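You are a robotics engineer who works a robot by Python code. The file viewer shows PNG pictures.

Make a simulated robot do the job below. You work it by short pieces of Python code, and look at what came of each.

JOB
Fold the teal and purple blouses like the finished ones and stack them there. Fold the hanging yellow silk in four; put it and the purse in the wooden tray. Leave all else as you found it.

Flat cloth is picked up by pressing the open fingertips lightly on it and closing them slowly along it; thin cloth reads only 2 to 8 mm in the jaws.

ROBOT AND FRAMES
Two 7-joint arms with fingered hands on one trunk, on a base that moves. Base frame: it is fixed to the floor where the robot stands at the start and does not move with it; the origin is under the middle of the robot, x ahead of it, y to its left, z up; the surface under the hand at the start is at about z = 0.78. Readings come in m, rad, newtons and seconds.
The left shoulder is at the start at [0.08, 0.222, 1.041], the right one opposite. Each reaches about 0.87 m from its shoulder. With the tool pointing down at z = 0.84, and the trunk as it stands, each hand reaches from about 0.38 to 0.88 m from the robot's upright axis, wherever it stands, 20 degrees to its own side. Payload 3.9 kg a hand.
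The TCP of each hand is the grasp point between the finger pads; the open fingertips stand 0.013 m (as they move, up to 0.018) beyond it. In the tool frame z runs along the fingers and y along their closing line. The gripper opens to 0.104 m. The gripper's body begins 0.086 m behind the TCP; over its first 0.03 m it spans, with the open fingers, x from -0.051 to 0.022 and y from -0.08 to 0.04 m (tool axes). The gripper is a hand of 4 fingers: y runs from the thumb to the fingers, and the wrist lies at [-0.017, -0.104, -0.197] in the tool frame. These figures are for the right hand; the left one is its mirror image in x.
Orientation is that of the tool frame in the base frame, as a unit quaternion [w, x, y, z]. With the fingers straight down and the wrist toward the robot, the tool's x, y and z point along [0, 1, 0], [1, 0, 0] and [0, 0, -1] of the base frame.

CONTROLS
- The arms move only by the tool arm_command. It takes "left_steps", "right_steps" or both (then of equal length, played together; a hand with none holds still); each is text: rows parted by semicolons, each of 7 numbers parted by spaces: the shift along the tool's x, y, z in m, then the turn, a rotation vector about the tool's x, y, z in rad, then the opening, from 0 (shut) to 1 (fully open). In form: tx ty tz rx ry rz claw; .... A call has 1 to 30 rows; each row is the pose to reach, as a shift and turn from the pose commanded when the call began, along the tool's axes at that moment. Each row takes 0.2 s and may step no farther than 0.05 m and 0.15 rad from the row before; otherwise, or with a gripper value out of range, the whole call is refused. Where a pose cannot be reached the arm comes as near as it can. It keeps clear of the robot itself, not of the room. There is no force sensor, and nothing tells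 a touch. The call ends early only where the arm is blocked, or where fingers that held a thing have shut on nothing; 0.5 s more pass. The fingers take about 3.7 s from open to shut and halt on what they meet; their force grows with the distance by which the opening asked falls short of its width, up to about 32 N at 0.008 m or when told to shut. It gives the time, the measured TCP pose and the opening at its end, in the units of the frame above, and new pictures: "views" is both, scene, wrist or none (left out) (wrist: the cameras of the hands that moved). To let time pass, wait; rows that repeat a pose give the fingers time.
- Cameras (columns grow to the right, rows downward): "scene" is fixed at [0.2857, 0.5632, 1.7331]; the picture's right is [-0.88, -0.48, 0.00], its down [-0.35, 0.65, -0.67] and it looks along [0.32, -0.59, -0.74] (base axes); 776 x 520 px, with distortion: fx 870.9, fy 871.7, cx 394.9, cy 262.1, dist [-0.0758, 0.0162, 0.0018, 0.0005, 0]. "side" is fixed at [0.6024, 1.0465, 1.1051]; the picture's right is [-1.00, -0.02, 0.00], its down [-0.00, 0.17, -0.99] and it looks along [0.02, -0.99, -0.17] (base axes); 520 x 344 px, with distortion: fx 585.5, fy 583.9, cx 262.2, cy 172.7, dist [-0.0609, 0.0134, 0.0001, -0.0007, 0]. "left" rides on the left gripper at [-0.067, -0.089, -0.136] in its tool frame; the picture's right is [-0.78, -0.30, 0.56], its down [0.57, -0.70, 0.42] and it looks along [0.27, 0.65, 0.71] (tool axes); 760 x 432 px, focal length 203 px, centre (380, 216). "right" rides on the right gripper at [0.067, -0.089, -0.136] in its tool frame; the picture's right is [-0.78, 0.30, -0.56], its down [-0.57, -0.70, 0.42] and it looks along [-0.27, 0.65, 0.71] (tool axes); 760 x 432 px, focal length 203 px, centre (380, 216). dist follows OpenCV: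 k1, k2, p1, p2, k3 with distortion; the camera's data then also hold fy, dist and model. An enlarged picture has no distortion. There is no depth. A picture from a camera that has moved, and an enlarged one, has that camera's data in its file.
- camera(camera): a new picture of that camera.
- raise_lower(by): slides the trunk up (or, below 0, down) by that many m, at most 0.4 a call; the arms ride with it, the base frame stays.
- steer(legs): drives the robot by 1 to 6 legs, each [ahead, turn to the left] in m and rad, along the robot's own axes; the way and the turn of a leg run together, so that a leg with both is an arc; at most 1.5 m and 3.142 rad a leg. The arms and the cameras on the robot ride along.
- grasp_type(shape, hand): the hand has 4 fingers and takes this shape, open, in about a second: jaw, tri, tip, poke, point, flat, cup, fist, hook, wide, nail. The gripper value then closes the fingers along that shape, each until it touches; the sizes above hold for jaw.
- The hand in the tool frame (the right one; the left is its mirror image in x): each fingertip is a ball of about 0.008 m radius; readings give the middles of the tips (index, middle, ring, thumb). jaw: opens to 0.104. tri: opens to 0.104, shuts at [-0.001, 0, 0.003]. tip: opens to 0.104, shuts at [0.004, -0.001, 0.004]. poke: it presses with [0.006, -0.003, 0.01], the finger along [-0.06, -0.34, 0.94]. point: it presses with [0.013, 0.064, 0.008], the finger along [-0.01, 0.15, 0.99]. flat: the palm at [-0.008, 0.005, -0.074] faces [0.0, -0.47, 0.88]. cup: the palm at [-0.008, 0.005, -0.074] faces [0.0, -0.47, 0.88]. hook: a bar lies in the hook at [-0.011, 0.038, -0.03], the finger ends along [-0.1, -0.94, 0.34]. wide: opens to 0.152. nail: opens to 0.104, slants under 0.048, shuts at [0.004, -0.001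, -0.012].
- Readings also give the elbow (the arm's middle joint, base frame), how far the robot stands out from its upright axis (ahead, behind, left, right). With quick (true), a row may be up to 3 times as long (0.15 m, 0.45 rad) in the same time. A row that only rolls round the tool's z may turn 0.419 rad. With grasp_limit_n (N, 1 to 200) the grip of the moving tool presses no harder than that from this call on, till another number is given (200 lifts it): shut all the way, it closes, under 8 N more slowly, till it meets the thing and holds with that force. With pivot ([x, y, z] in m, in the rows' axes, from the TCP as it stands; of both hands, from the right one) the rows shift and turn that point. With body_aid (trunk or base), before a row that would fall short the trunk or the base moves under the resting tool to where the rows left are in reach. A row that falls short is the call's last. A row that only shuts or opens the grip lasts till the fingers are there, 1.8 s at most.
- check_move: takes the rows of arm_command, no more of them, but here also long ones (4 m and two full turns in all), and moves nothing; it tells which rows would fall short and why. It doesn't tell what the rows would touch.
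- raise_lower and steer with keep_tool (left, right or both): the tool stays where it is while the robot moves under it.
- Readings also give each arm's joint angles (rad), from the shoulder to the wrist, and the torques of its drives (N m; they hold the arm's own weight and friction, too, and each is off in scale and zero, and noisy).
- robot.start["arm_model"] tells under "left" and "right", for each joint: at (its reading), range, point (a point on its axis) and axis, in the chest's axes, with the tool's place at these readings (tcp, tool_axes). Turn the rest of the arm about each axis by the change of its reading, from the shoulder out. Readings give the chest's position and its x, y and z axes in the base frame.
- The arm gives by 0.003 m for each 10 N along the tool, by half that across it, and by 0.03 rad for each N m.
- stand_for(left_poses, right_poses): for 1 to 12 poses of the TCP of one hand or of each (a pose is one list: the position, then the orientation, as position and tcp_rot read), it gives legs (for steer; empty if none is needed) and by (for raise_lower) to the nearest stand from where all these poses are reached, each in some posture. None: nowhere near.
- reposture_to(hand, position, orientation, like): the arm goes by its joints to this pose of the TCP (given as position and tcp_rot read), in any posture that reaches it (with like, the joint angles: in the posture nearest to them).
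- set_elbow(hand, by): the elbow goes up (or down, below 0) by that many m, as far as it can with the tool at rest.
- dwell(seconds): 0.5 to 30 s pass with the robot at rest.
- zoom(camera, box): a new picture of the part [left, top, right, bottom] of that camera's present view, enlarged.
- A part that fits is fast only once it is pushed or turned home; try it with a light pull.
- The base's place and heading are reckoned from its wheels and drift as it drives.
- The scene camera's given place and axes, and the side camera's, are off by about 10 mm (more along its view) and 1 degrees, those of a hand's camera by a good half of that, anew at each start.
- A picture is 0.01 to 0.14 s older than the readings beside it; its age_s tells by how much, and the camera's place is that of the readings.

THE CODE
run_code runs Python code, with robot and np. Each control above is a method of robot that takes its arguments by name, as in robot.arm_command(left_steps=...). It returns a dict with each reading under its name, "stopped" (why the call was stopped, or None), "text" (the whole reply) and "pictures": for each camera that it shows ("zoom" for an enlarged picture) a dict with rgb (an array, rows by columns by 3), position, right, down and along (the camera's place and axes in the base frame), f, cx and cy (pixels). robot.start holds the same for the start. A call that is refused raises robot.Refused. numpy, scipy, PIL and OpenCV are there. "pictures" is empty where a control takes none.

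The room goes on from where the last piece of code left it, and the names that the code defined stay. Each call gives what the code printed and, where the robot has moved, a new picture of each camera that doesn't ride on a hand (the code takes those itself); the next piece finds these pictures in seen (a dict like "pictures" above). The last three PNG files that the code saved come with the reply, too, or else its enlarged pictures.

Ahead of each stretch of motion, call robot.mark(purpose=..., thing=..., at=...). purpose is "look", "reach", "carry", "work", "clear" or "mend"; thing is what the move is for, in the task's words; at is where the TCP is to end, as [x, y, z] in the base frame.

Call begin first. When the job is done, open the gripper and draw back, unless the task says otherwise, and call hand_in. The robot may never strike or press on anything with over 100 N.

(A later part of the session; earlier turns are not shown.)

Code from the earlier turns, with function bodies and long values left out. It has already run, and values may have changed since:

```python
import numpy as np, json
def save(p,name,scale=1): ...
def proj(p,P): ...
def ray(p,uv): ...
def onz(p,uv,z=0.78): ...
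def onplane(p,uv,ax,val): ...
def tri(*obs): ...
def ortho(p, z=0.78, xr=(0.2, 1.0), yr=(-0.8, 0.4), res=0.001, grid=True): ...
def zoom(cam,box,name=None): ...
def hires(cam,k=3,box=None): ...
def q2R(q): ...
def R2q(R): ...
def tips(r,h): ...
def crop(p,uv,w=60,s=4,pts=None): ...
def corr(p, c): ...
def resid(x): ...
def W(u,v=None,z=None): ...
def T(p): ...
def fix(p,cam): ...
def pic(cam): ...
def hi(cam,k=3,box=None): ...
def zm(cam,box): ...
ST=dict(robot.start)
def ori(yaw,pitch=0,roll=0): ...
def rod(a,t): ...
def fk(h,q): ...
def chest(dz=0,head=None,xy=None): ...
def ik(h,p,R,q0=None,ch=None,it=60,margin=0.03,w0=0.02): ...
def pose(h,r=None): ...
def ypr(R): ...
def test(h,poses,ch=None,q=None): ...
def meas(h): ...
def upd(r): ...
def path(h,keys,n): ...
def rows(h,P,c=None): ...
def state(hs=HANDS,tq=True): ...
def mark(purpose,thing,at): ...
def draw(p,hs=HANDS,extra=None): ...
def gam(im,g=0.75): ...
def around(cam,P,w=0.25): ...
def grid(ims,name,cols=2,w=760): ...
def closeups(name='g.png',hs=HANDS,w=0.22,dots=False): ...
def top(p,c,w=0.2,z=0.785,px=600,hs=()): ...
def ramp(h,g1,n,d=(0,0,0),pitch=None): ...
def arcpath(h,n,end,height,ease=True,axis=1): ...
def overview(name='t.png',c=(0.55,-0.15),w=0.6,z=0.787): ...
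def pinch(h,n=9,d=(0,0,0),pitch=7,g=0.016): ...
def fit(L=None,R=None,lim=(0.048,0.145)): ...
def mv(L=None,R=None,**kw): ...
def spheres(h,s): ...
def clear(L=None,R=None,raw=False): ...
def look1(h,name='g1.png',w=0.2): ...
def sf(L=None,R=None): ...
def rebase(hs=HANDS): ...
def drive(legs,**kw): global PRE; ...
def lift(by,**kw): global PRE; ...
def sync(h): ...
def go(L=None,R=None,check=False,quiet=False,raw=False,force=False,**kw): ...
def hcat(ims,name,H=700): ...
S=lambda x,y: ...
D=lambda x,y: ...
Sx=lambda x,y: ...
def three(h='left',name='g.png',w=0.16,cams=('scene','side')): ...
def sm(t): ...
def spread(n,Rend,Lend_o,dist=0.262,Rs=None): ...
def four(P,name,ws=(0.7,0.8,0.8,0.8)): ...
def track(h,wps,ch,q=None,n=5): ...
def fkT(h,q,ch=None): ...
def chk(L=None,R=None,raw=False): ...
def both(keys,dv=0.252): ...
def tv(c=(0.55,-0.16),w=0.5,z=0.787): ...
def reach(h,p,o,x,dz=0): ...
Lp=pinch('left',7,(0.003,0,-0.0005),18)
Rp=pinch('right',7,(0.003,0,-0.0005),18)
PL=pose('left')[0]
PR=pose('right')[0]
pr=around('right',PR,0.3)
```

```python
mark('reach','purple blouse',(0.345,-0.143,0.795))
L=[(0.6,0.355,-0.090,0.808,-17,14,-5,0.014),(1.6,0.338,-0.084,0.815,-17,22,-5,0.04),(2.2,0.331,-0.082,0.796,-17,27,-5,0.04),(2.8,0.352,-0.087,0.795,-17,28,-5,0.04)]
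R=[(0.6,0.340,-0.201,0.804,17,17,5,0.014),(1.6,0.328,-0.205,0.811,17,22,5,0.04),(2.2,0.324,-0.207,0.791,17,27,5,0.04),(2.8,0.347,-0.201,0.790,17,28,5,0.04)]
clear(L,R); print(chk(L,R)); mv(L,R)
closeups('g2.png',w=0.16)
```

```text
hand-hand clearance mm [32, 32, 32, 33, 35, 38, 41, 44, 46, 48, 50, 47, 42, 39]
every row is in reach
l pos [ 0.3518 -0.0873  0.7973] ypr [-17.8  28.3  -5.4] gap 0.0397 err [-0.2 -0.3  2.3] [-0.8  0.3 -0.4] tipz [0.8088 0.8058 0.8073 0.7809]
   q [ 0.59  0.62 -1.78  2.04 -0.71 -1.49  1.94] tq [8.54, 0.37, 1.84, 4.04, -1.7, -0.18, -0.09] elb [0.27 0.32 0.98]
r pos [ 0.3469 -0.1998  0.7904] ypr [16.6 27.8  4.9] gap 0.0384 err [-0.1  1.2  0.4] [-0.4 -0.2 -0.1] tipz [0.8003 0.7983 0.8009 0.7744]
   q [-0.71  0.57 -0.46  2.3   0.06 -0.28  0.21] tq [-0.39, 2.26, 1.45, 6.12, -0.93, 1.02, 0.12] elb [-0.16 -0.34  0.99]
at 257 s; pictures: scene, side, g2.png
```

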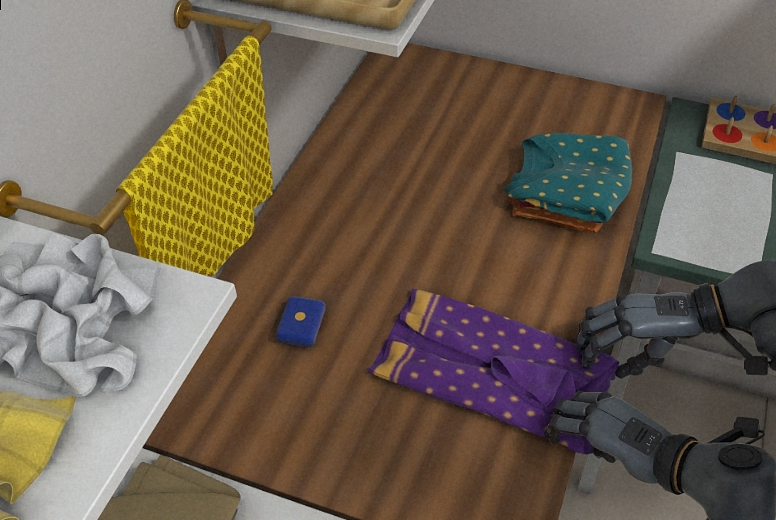

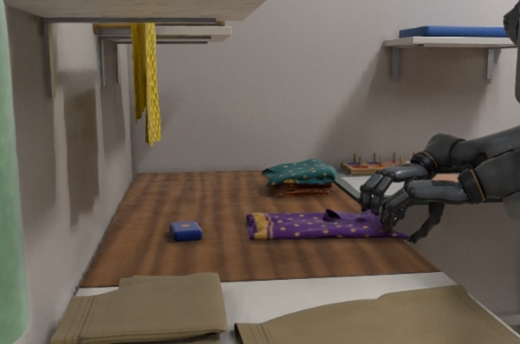

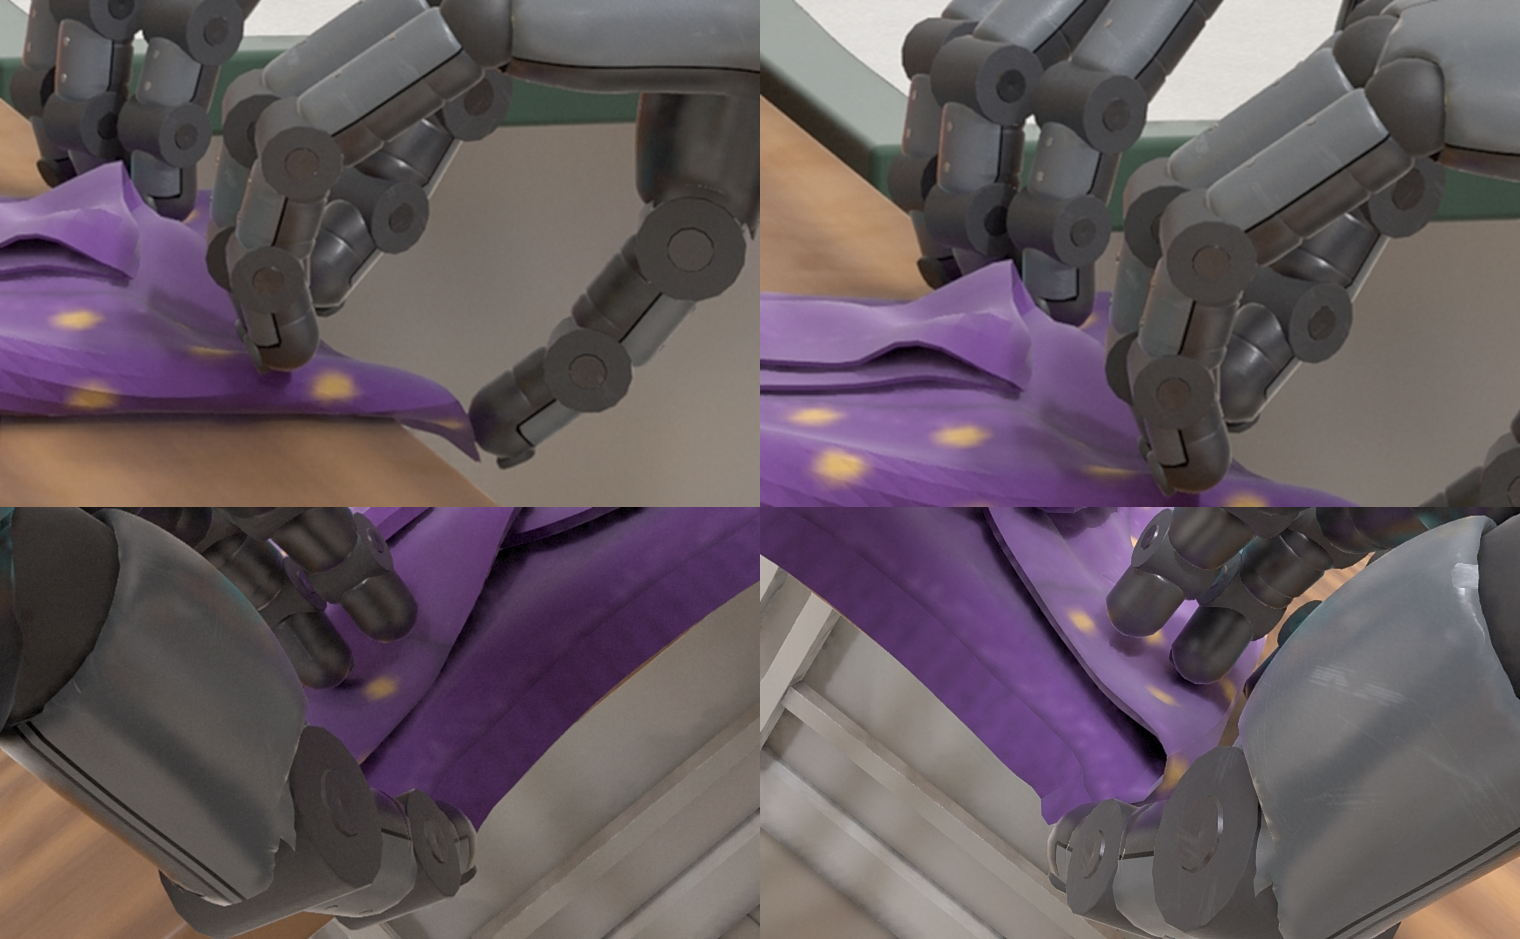

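```python
L=[(0.6,0.343,-0.084,0.793,-17,36,-5,0.046),(1.0,0.343,-0.084,0.7875,-17,43,-5,0.048),(1.6,0.359,-0.088,0.7885,-17,43,-5,0.048)]
R=[(0.6,0.344,-0.202,0.788,17,35,5,0.046),(1.0,0.346,-0.202,0.785,17,41,5,0.048),(1.6,0.357,-0.199,0.786,17,41,5,0.048)]
print(chk(L,R)); mv(L,R)
print(T(tips(ST,'left')).round(3),T(tips(ST,'right')).round(3))
closeups('g3.png',w=0.16)
```

```text
every row is in reach
l pos [ 0.3592 -0.0884  0.7906] ypr [-17.7  43.5  -5.5] gap 0.0469 err [ 0.2 -0.4  2.1] [-0.7  0.5 -0.5] tipz [0.8109 0.8086 0.809  0.766 ]
   q [ 0.58  0.56 -1.86  1.83 -0.98 -1.57  2.1 ] tq [8.41, -0.03, 2.03, 4.29, -1.47, -0.47, -0.09] elb [0.27 0.3  0.97]
r pos [ 0.3571 -0.1979  0.7861] ypr [16.6 40.9  5.1] gap 0.0462 err [0.1 1.1 0.1] [-0.4 -0.1  0.1] tipz [0.8043 0.8031 0.8041 0.7628]
   q [-0.72  0.5  -0.46  2.15  0.06  0.08  0.14] tq [-1.61, 1.51, 1.09, 6.33, -0.98, 1.19, 0.07] elb [-0.16 -0.31  0.99]
[[ 0.382 -0.104  0.811]
 [ 0.387 -0.085  0.809]
 [ 0.392 -0.064  0.809]
 [ 0.339 -0.085  0.766]] [[ 0.38  -0.182  0.804]
 [ 0.386 -0.202  0.803]
 [ 0.391 -0.223  0.804]
 [ 0.336 -0.202  0.763]]
at 259 s; pictures: scene, side, g3.png
```

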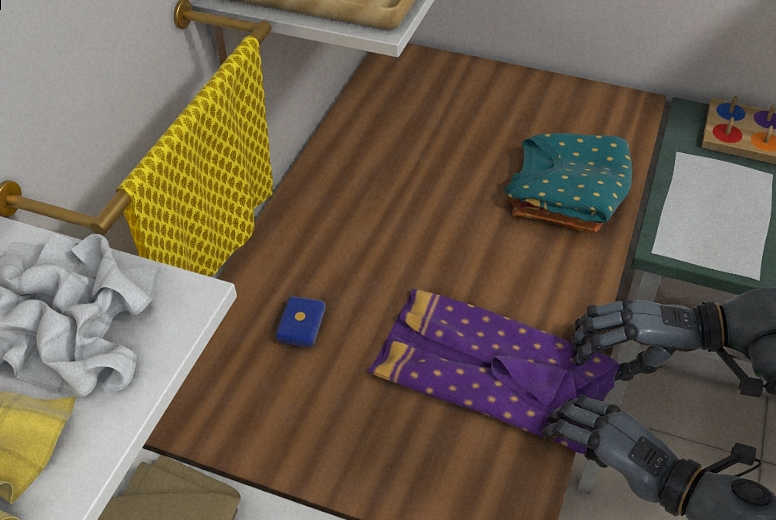

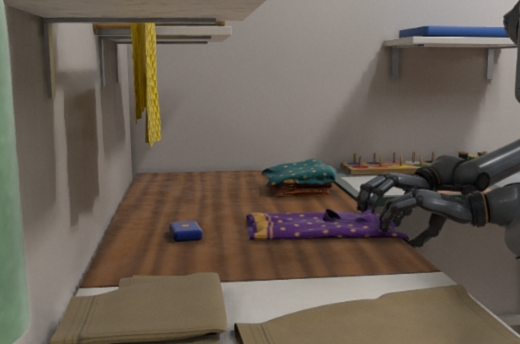

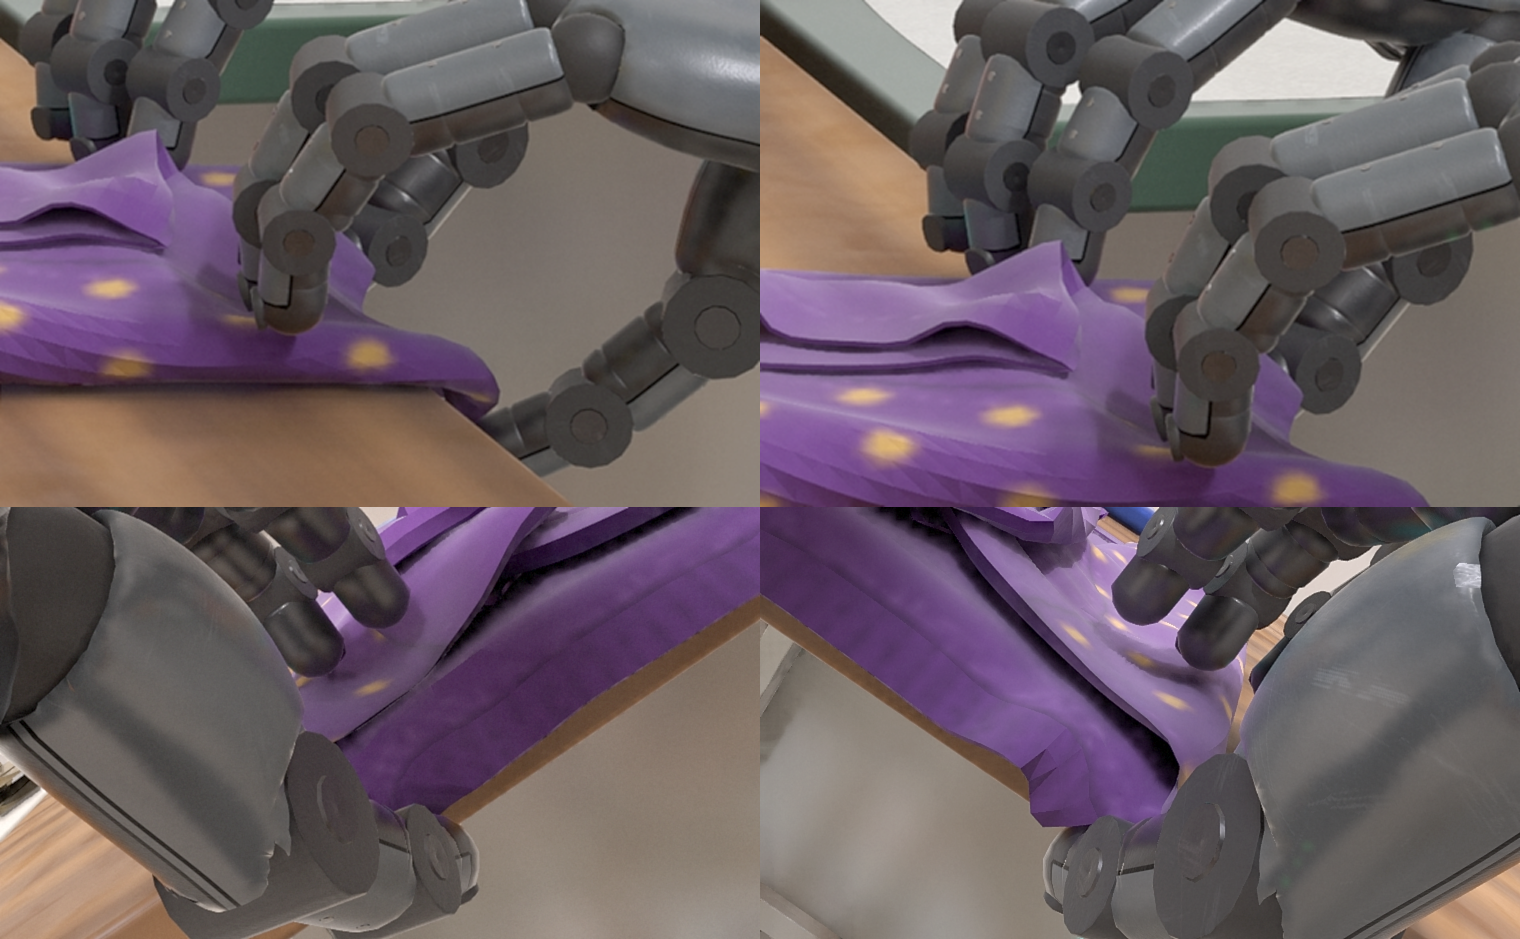

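```python
Lp=pinch('left',7,(-0.013,0.003,0.004),38); Rp=pinch('right',7,(-0.011,-0.003,0.003),38)
go(Lp,Rp,raw=True)
print(ST['left_fingertips'],ST['right_fingertips'])
closeups('g4.png',w=0.16)
```

```text
l pos [ 0.3456 -0.0856  0.7958] ypr [-17.7  38.7  -5.5] gap 0.0049 err [-0.4 -0.6  3.3] [-0.7  0.7 -0.5] tipz [0.8011 0.7988 0.7961 0.794 ]
   q [ 0.56  0.58 -1.85  1.92 -0.92 -1.56  2.04] tq [6.22, 0.37, 0.86, 4.46, -0.62, -0.3, -0.12] elb [0.27 0.31 0.97]
r pos [ 0.3457 -0.2003  0.7911] ypr [16.7 38.3  4.8] gap 0.0078 err [-0.3  1.7  2.1] [-0.3  0.3 -0.2] tipz [0.7962 0.795  0.7925 0.7909]
   q [-0.76  0.53 -0.45  2.21  0.05  0.02  0.15] tq [-3.41, 2.55, 1.12, 4.43, -0.72, 0.19, -0.06] elb [-0.17 -0.32  1.  ]
[[-0.008, 0.0104, 0.0025], [0.0105, 0.0113, 0.0039], [0.0297, 0.0054, 0.0003], [-0.0001, -0.0027, 0.0002]] [[0.0077, 0.0126, 0.0042], [-0.0102, 0.0134, 0.0045], [-0.03, 0.0072, 0.0006], [-0.0004, -0.001, -0.0006]]
at 262 s; pictures: scene, side, g4.png
```

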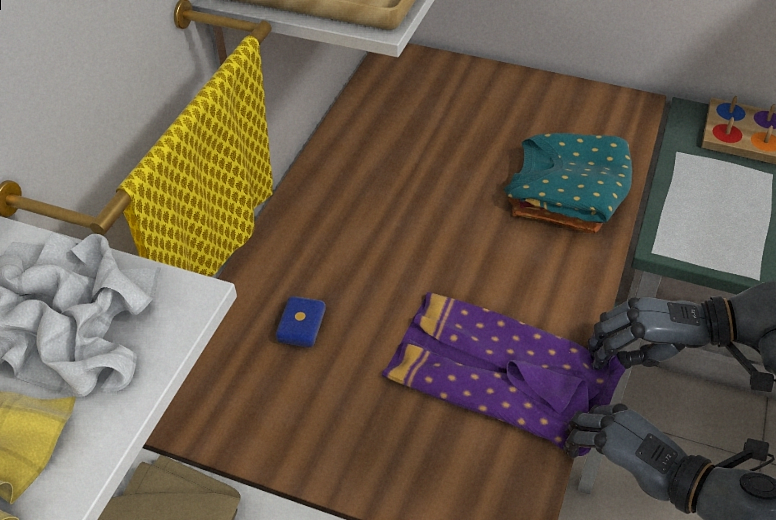

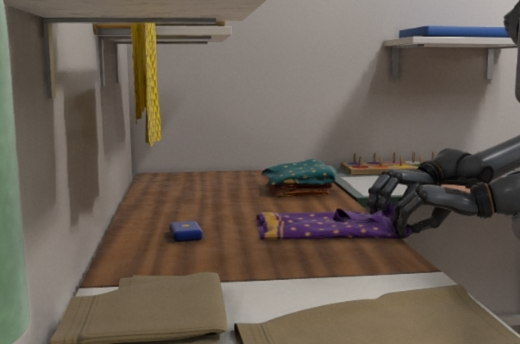

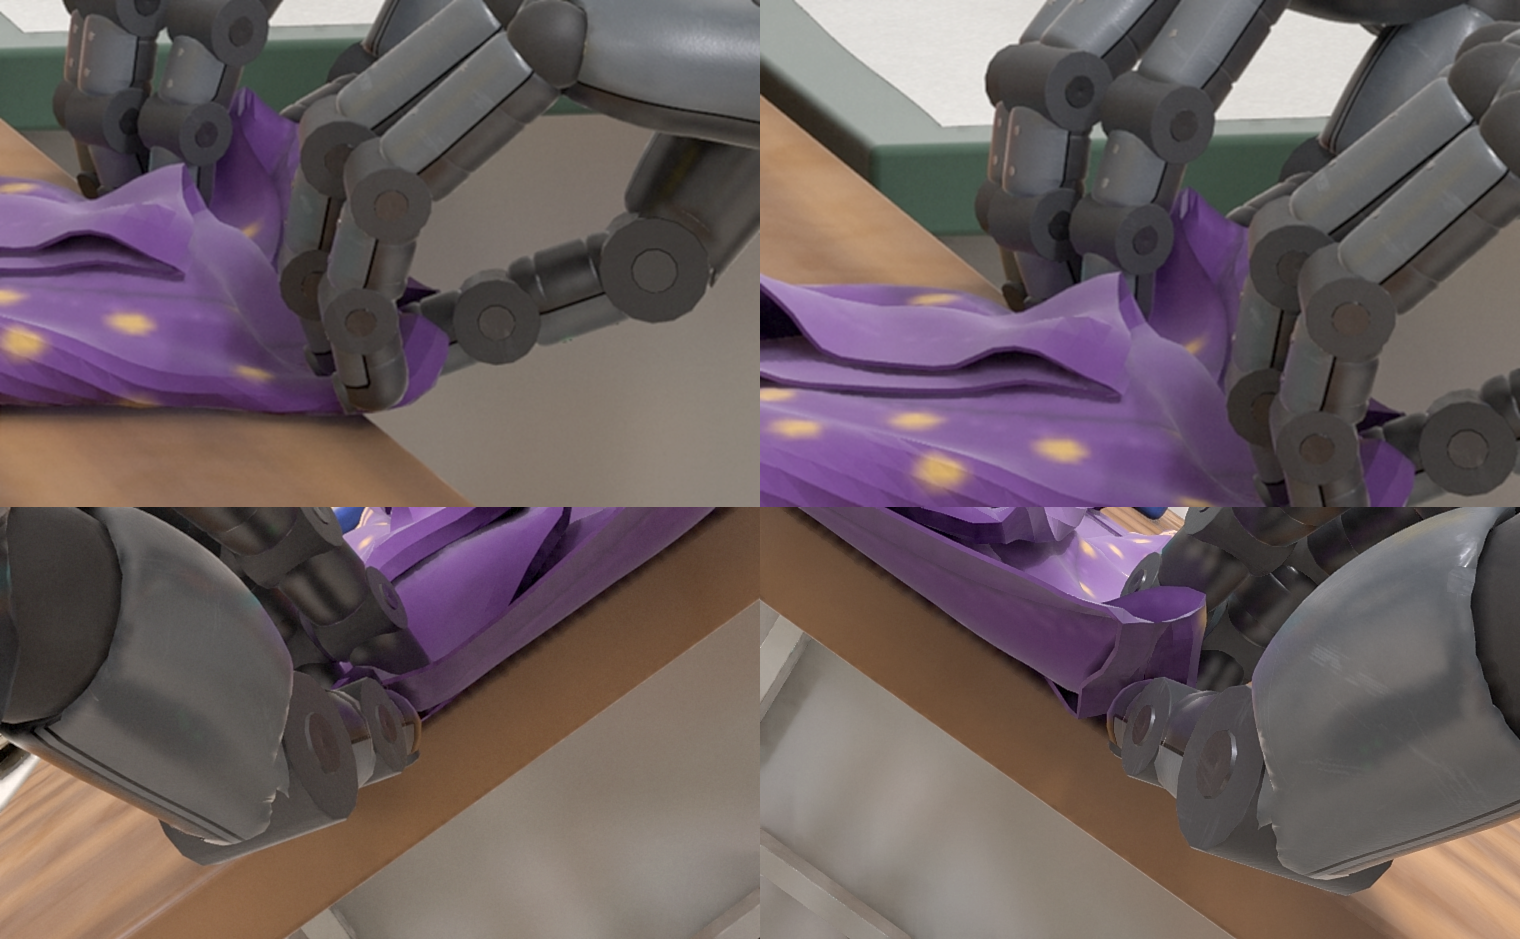

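```python
a,s=tv((0.5,-0.15),0.45); save(a,'g5.png')
Lr=arcpath('left',16,[0.588,-0.101,0.828,-19,-33,-12,0],0.115); Rr=arcpath('right',16,[0.582,-0.218,0.824,13,-33,12,0],0.115)
clear(Lr,Rr,raw=True); go(Lr,Rr,raw=True,check=True);
```

```text
hand-hand clearance mm [44, 44, 44, 43, 42, 41, 39, 37, 35, 32, 29, 25, 22, 18, 15, 13]
left 16 rows, max step [0.03  0.097]
right 16 rows, max step [0.03  0.096]
every row is in reach
left fingertips at the last pose, as now bent (base frame): [[0.601, -0.035, 0.827], [0.605, -0.017, 0.821], [0.607, 0.003, 0.823], [0.594, -0.023, 0.834]]
right fingertips at the last pose, as now bent (base frame): [[0.611, -0.126, 0.815], [0.617, -0.144, 0.811], [0.621, -0.164, 0.814], [0.606, -0.139, 0.825]]
at 262 s; pictures: scene, side, g5.png
```

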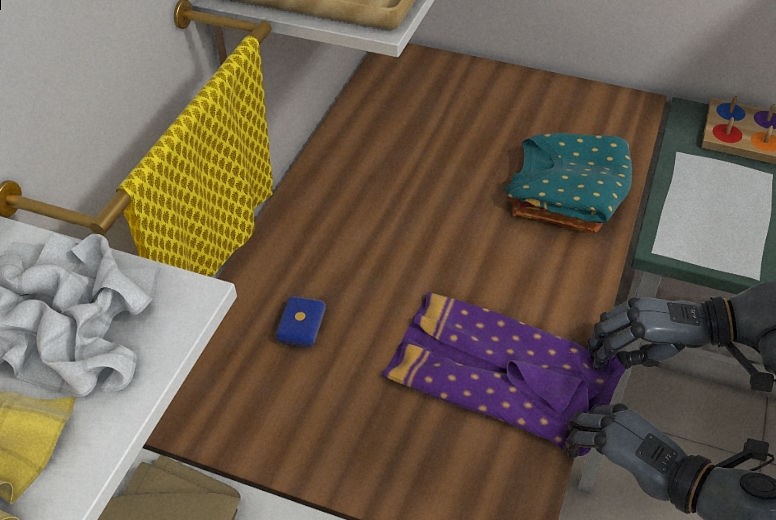

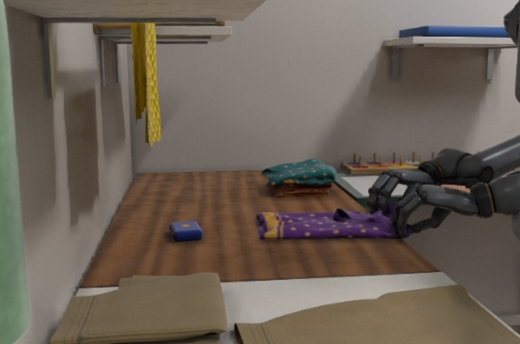

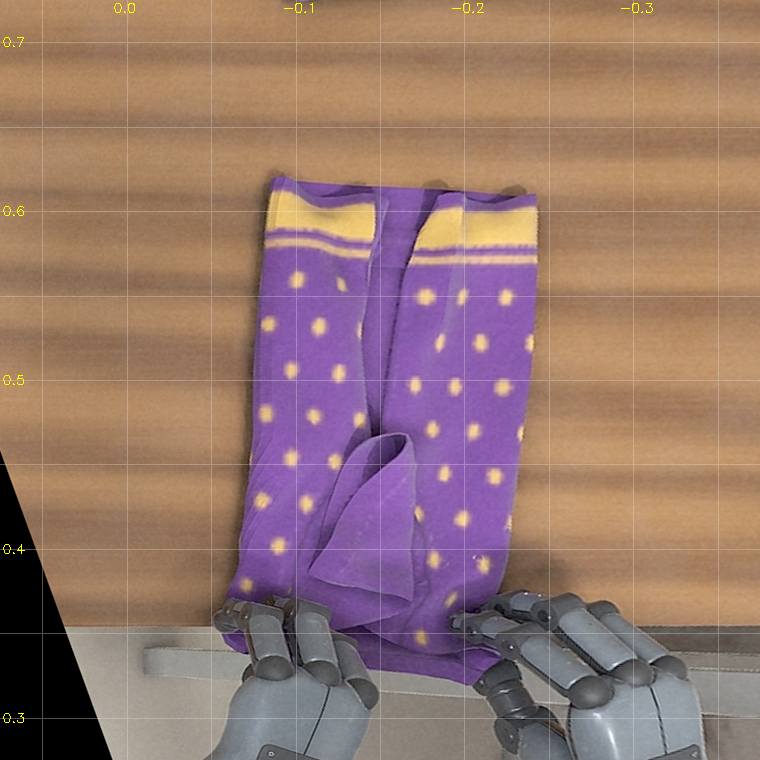

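```python
mark('work','purple blouse',(0.59,-0.16,0.826))
Lr=arcpath('left',16,[0.596,-0.101,0.829,-19,-33,-12,0],0.118); Rr=arcpath('right',16,[0.584,-0.217,0.825,13,-33,12,0],0.115)
go(Lr,Rr,raw=True)
print(ST['left_fingertips'],ST['right_fingertips'])
PC=np.array([0.55,-0.16,0.80])
grid([gam(around('scene',PC,0.35)['rgb']),gam(around('side',PC,0.28)['rgb']),gam(around('left',PC,0.3)['rgb']),gam(around('right',PC,0.3)['rgb'])],'g6.png')
```

```text
l pos [ 0.596  -0.105   0.8342] ypr [-19.7 -32.3 -12.6] gap 0.0025 err [ 0.  -4.   5.2] [-0.7  0.7 -0.6] tipz [0.8276 0.8226 0.8255 0.8352]
   q [ 1.15  0.37 -1.12  1.11  1.31 -1.28  0.68] tq [22.24, 5.15, 3.02, 1.29, -1.4, -0.19, -0.24] elb [0.38 0.2  1.1 ]
r pos [ 0.5845 -0.2173  0.8242] ypr [ 12.3 -33.3  12. ] gap 0.0053 err [ 0.5 -0.3 -0.8] [-0.7 -0.3  0. ] tipz [0.8164 0.8121 0.8145 0.8255]
   q [ 0.97  0.62 -0.92  1.2   1.3  -1.4   0.29] tq [18.56, 8.01, 4.96, 2.34, -1.54, 0.01, -0.09] elb [ 0.28 -0.37  1.08]
[[-0.0079, 0.0095, 0.0041], [0.0112, 0.0107, 0.0043], [0.0298, 0.0043, -0.0001], [-0.0001, -0.0018, 0.0]] [[0.0086, 0.0123, 0.0036], [-0.0103, 0.0123, 0.0041], [-0.0303, 0.0057, 0.0004], [-0.0011, -0.0011, -0.0011]]
at 266 s; pictures: scene, side, g6.png
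```

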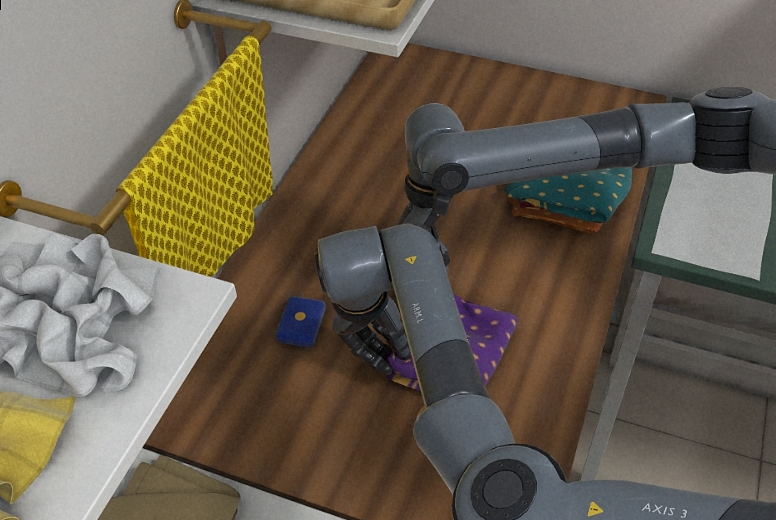

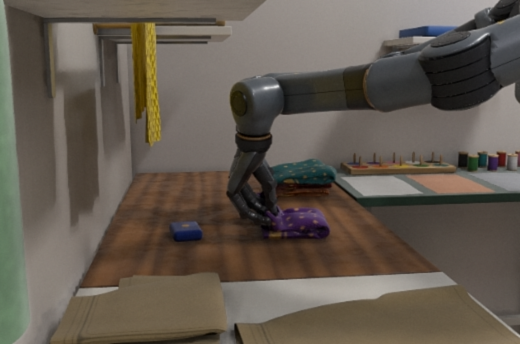

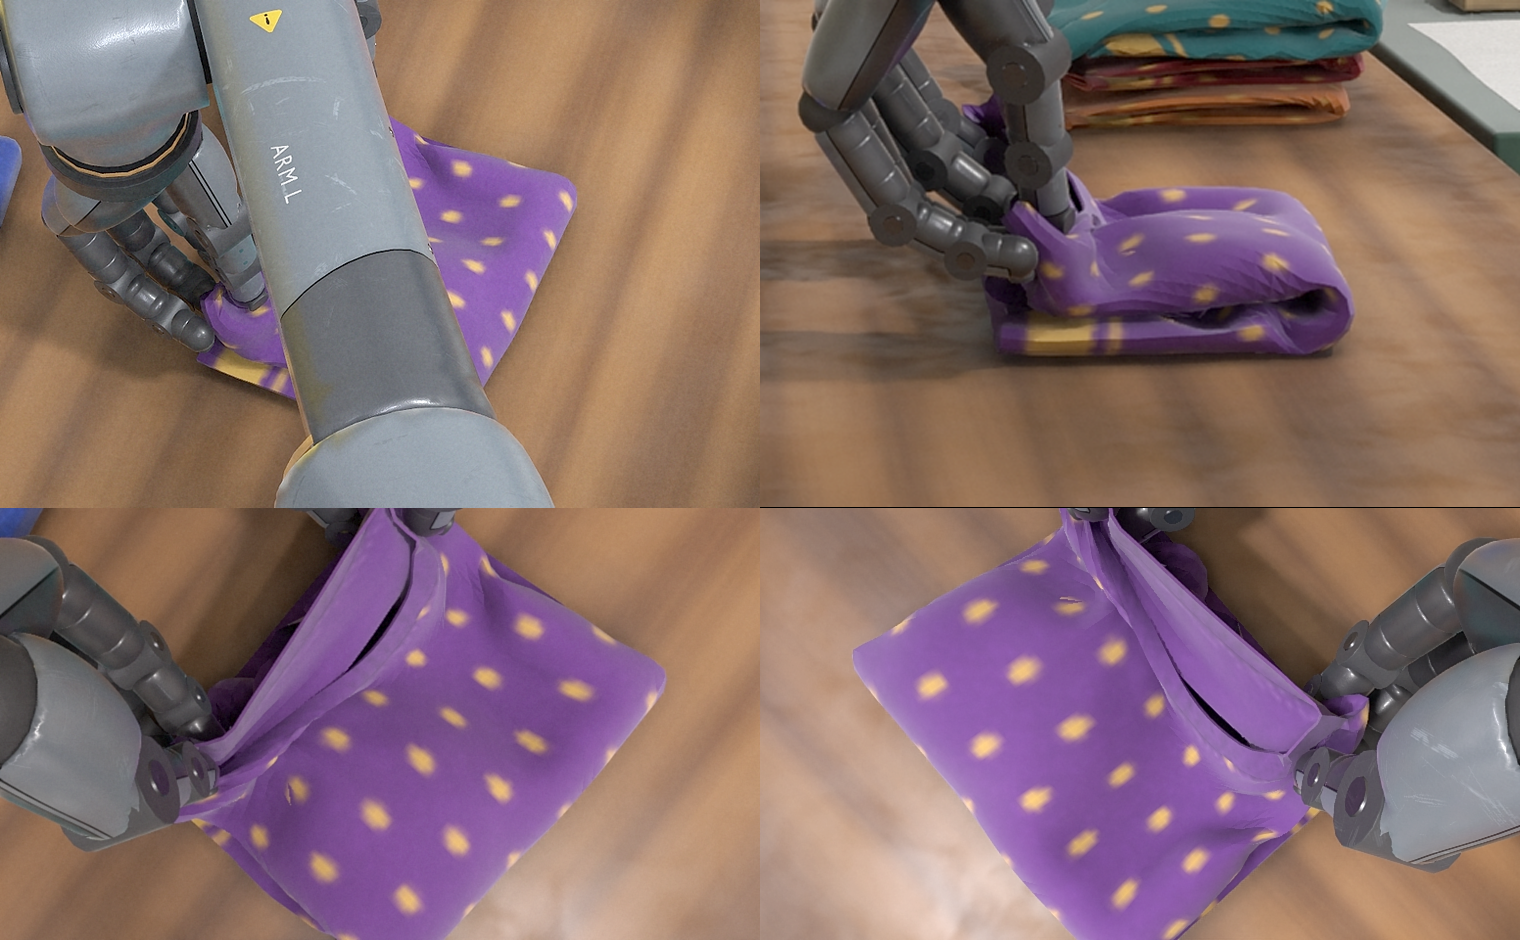

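```python
mark('clear','purple blouse',(0.63,-0.16,0.86))
L=[(0.6,0.609,-0.099,0.821,-19,-33,-12,0),(1.2,0.615,-0.098,0.822,-19,-27,-12,0.016),(1.8,0.632,-0.099,0.819,-19,-12,-11,0.032),(2.2,0.648,-0.099,0.819,-19,-8,-10,0.036),(2.8,0.645,-0.085,0.86,-19,-4,-8,0.046),(4.0,0.58,0.0,0.90,-19,4,-4,0.046)]
R=[(0.6,0.597,-0.219,0.820,13,-33,12,0),(1.2,0.603,-0.219,0.822,13,-27,12,0.016),(1.8,0.620,-0.219,0.818,13,-12,11,0.032),(2.2,0.638,-0.219,0.818,13,-8,10,0.036),(2.8,0.635,-0.222,0.86,11,-4,8,0.046),(4.0,0.53,-0.22,0.88,2,12,2,0.05)]
clear(L,R); mv(L,R)
grid([tv((0.55,-0.16),0.3,0.805)[0],gam(around('side',PC,0.28)['rgb']),gam(around('left',PC,0.3)['rgb']),gam(around('right',PC,0.3)['rgb'])],'g7.png')
```

```text
hand-hand clearance mm [13, 15, 16, 18, 22, 26, 31, 36, 38, 38, 37, 38, 41, 44, 51, 63, 78, 93, 105, 110]
l pos [ 0.5805 -0.002   0.9033] ypr [-19.8   4.7  -4.6] gap 0.0448 err [ 0.5 -2.   3.3] [-0.8  0.7 -0.6] tipz [0.9028 0.9008 0.9025 0.8982]
   q [ 0.83  0.98 -1.12  2.05  0.52 -1.06  1.21] tq [17.68, 4.61, 5.24, 2.04, -1.48, 0.5, -0.14] elb [0.32 0.38 1.1 ]
r pos [ 0.5302 -0.22    0.88  ] ypr [ 1.5 11.9  2. ] gap 0.0488 err [ 0.2 -0.   0. ] [-0.5 -0.1  0. ] tipz [0.8827 0.8824 0.8849 0.8696]
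   q [ 0.35  0.97 -0.79  2.14  0.21 -1.03  1.06] tq [10.77, 6.16, 5.8, 3.83, -1.7, 0.69, 0.03] elb [ 0.11 -0.46  1.03]
at 271 s; pictures: scene, side, g7.png
```

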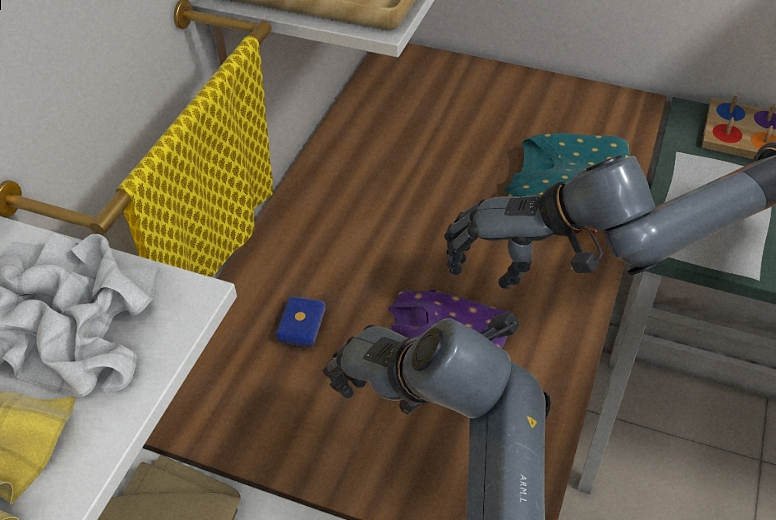

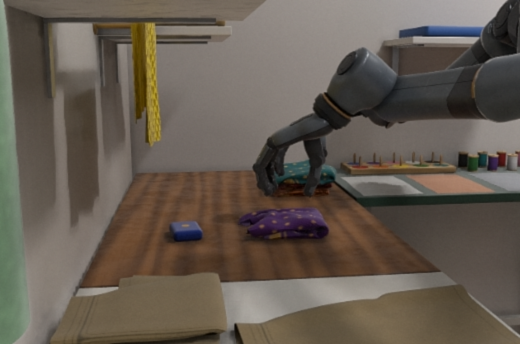

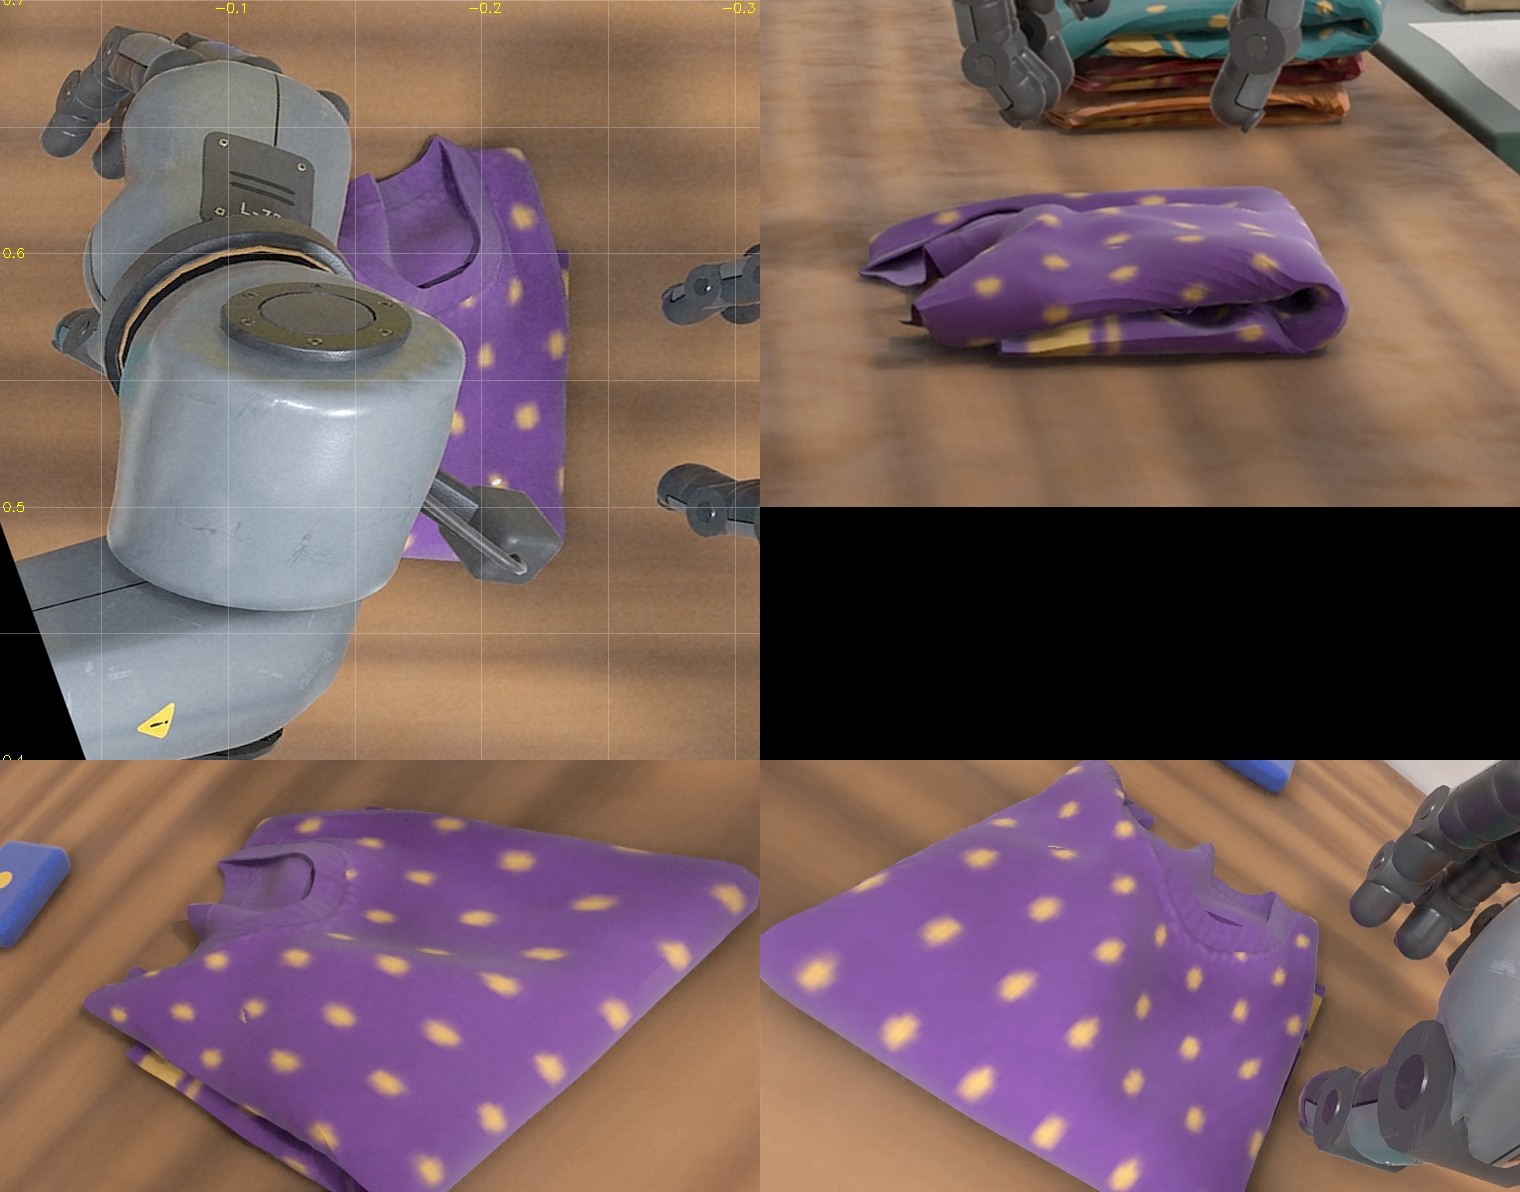

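```python
mark('reach','purple blouse',(0.497,-0.155,0.803))
mv([(1.6,0.55,0.12,0.93,-12,4,0,0.046)],[(1.0,0.50,-0.17,0.855,-2,20,0,0.054),(1.6,0.494,-0.156,0.832,-3,22,0,0.054)])
PR=np.array([0.50,-0.156,0.80]); pr=around('right',PR,0.35)
s=around('scene',(0.47,-0.52,0.83),0.4)
grid([top(pr,(0.52,-0.155),0.24,0.797,760,['right']),top(s,(0.47,-0.52),0.3,0.84,760),gam(around('side',(0.5,-0.155,0.81),0.25)['rgb']),gam(s['rgb'])],'g8.png')
```

```text
l pos [0.5507 0.1186 0.9319] ypr [-12.6   4.6  -0.6] gap 0.0448 err [ 0.7 -1.4  1.9] [-0.6  0.6 -0.6] tipz [0.9307 0.9301 0.9334 0.9268]
   q [ 0.67  1.38 -1.01  2.32  0.55 -1.04  1.27] tq [12.6, 7.71, 4.75, 0.96, -1.44, 0.53, -0.1] elb [0.25 0.46 1.16]
r pos [ 0.494  -0.1558  0.8315] ypr [-3.3 21.9 -0. ] gap 0.0526 err [-0.   0.2 -0.5] [-0.3 -0.1 -0. ] tipz [0.8405 0.8407 0.8444 0.8158]
   q [ 0.2   0.75 -0.98  2.07 -0.42 -1.07  1.32] tq [9.07, 1.19, 3.79, 5.02, -1.79, 0.29, 0.05] elb [ 0.09 -0.41  0.97]
at 273 s; pictures: scene, side, g8.png
```

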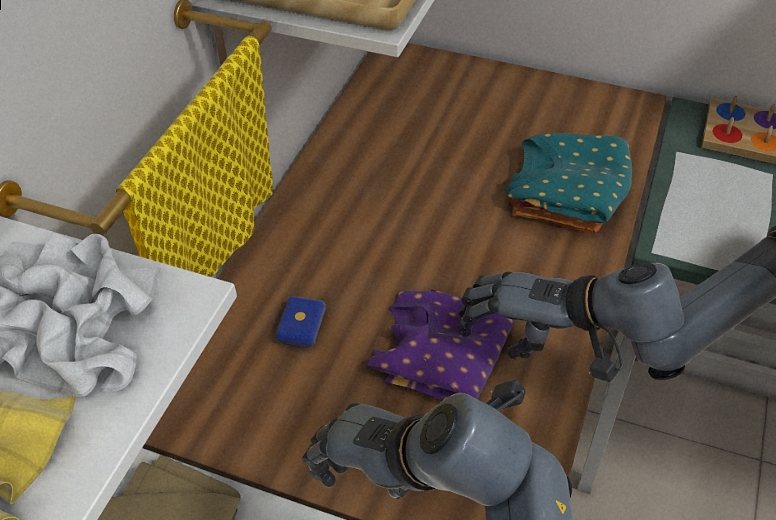

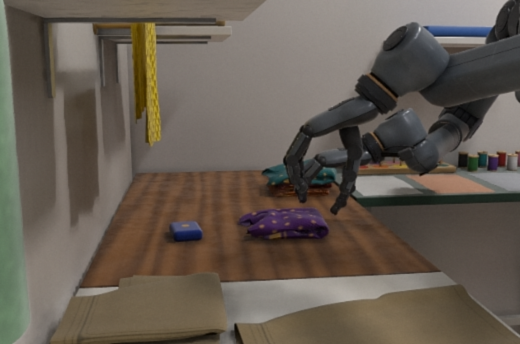

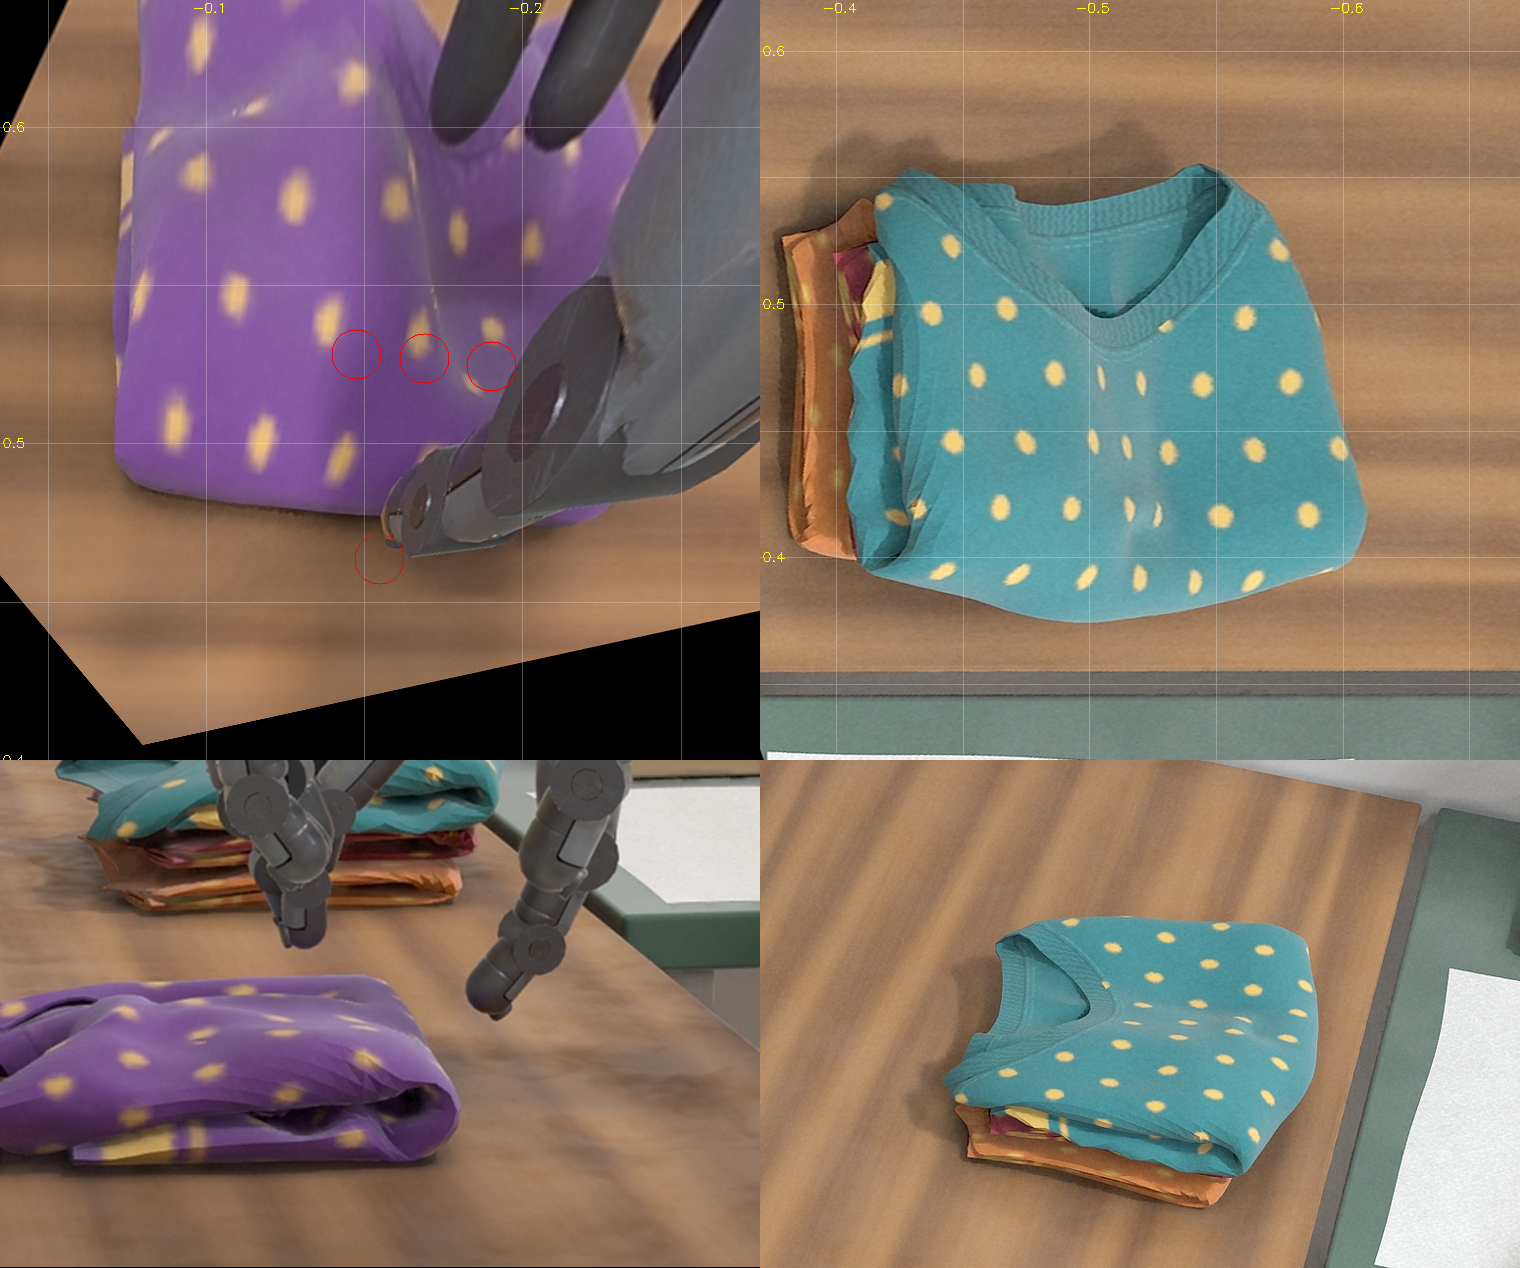

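```python
go(R=[(0.8,0.496,-0.153,0.803,-4,23,0,0.054),(1.4,0.510,-0.154,0.803,-4,23,0,0.052)],quiet=True)
P=ramp('right',0.018,7,(0.0,0,-0.007),24); e=P[-1].copy(); e[6]=0
go(R=P+[e]*3,raw=True)
print(ST['right_fingertips'])
look1('right','g9.png',0.25)
```

```text
r pos [ 0.5102 -0.1537  0.7991] ypr [-4.3 24.1  0. ] gap 0.0 err [0.2 0.3 3.1] [-0.3  0.1  0. ] tipz [0.7977 0.7978 0.7994 0.7932]
   q [ 0.2   0.68 -1.    1.91 -0.53 -0.99  1.4 ] tq [6.31, 1.95, 2.72, 3.95, -0.51, 0.04, -0.06] elb [ 0.09 -0.4   0.96]
[[0.0064, 0.0069, 0.0046], [-0.0114, 0.0079, 0.005], [-0.0279, 0.0014, 0.0003], [-0.0019, -0.0074, 0.0032]]
at 278 s; pictures: scene, side, g9.png
```

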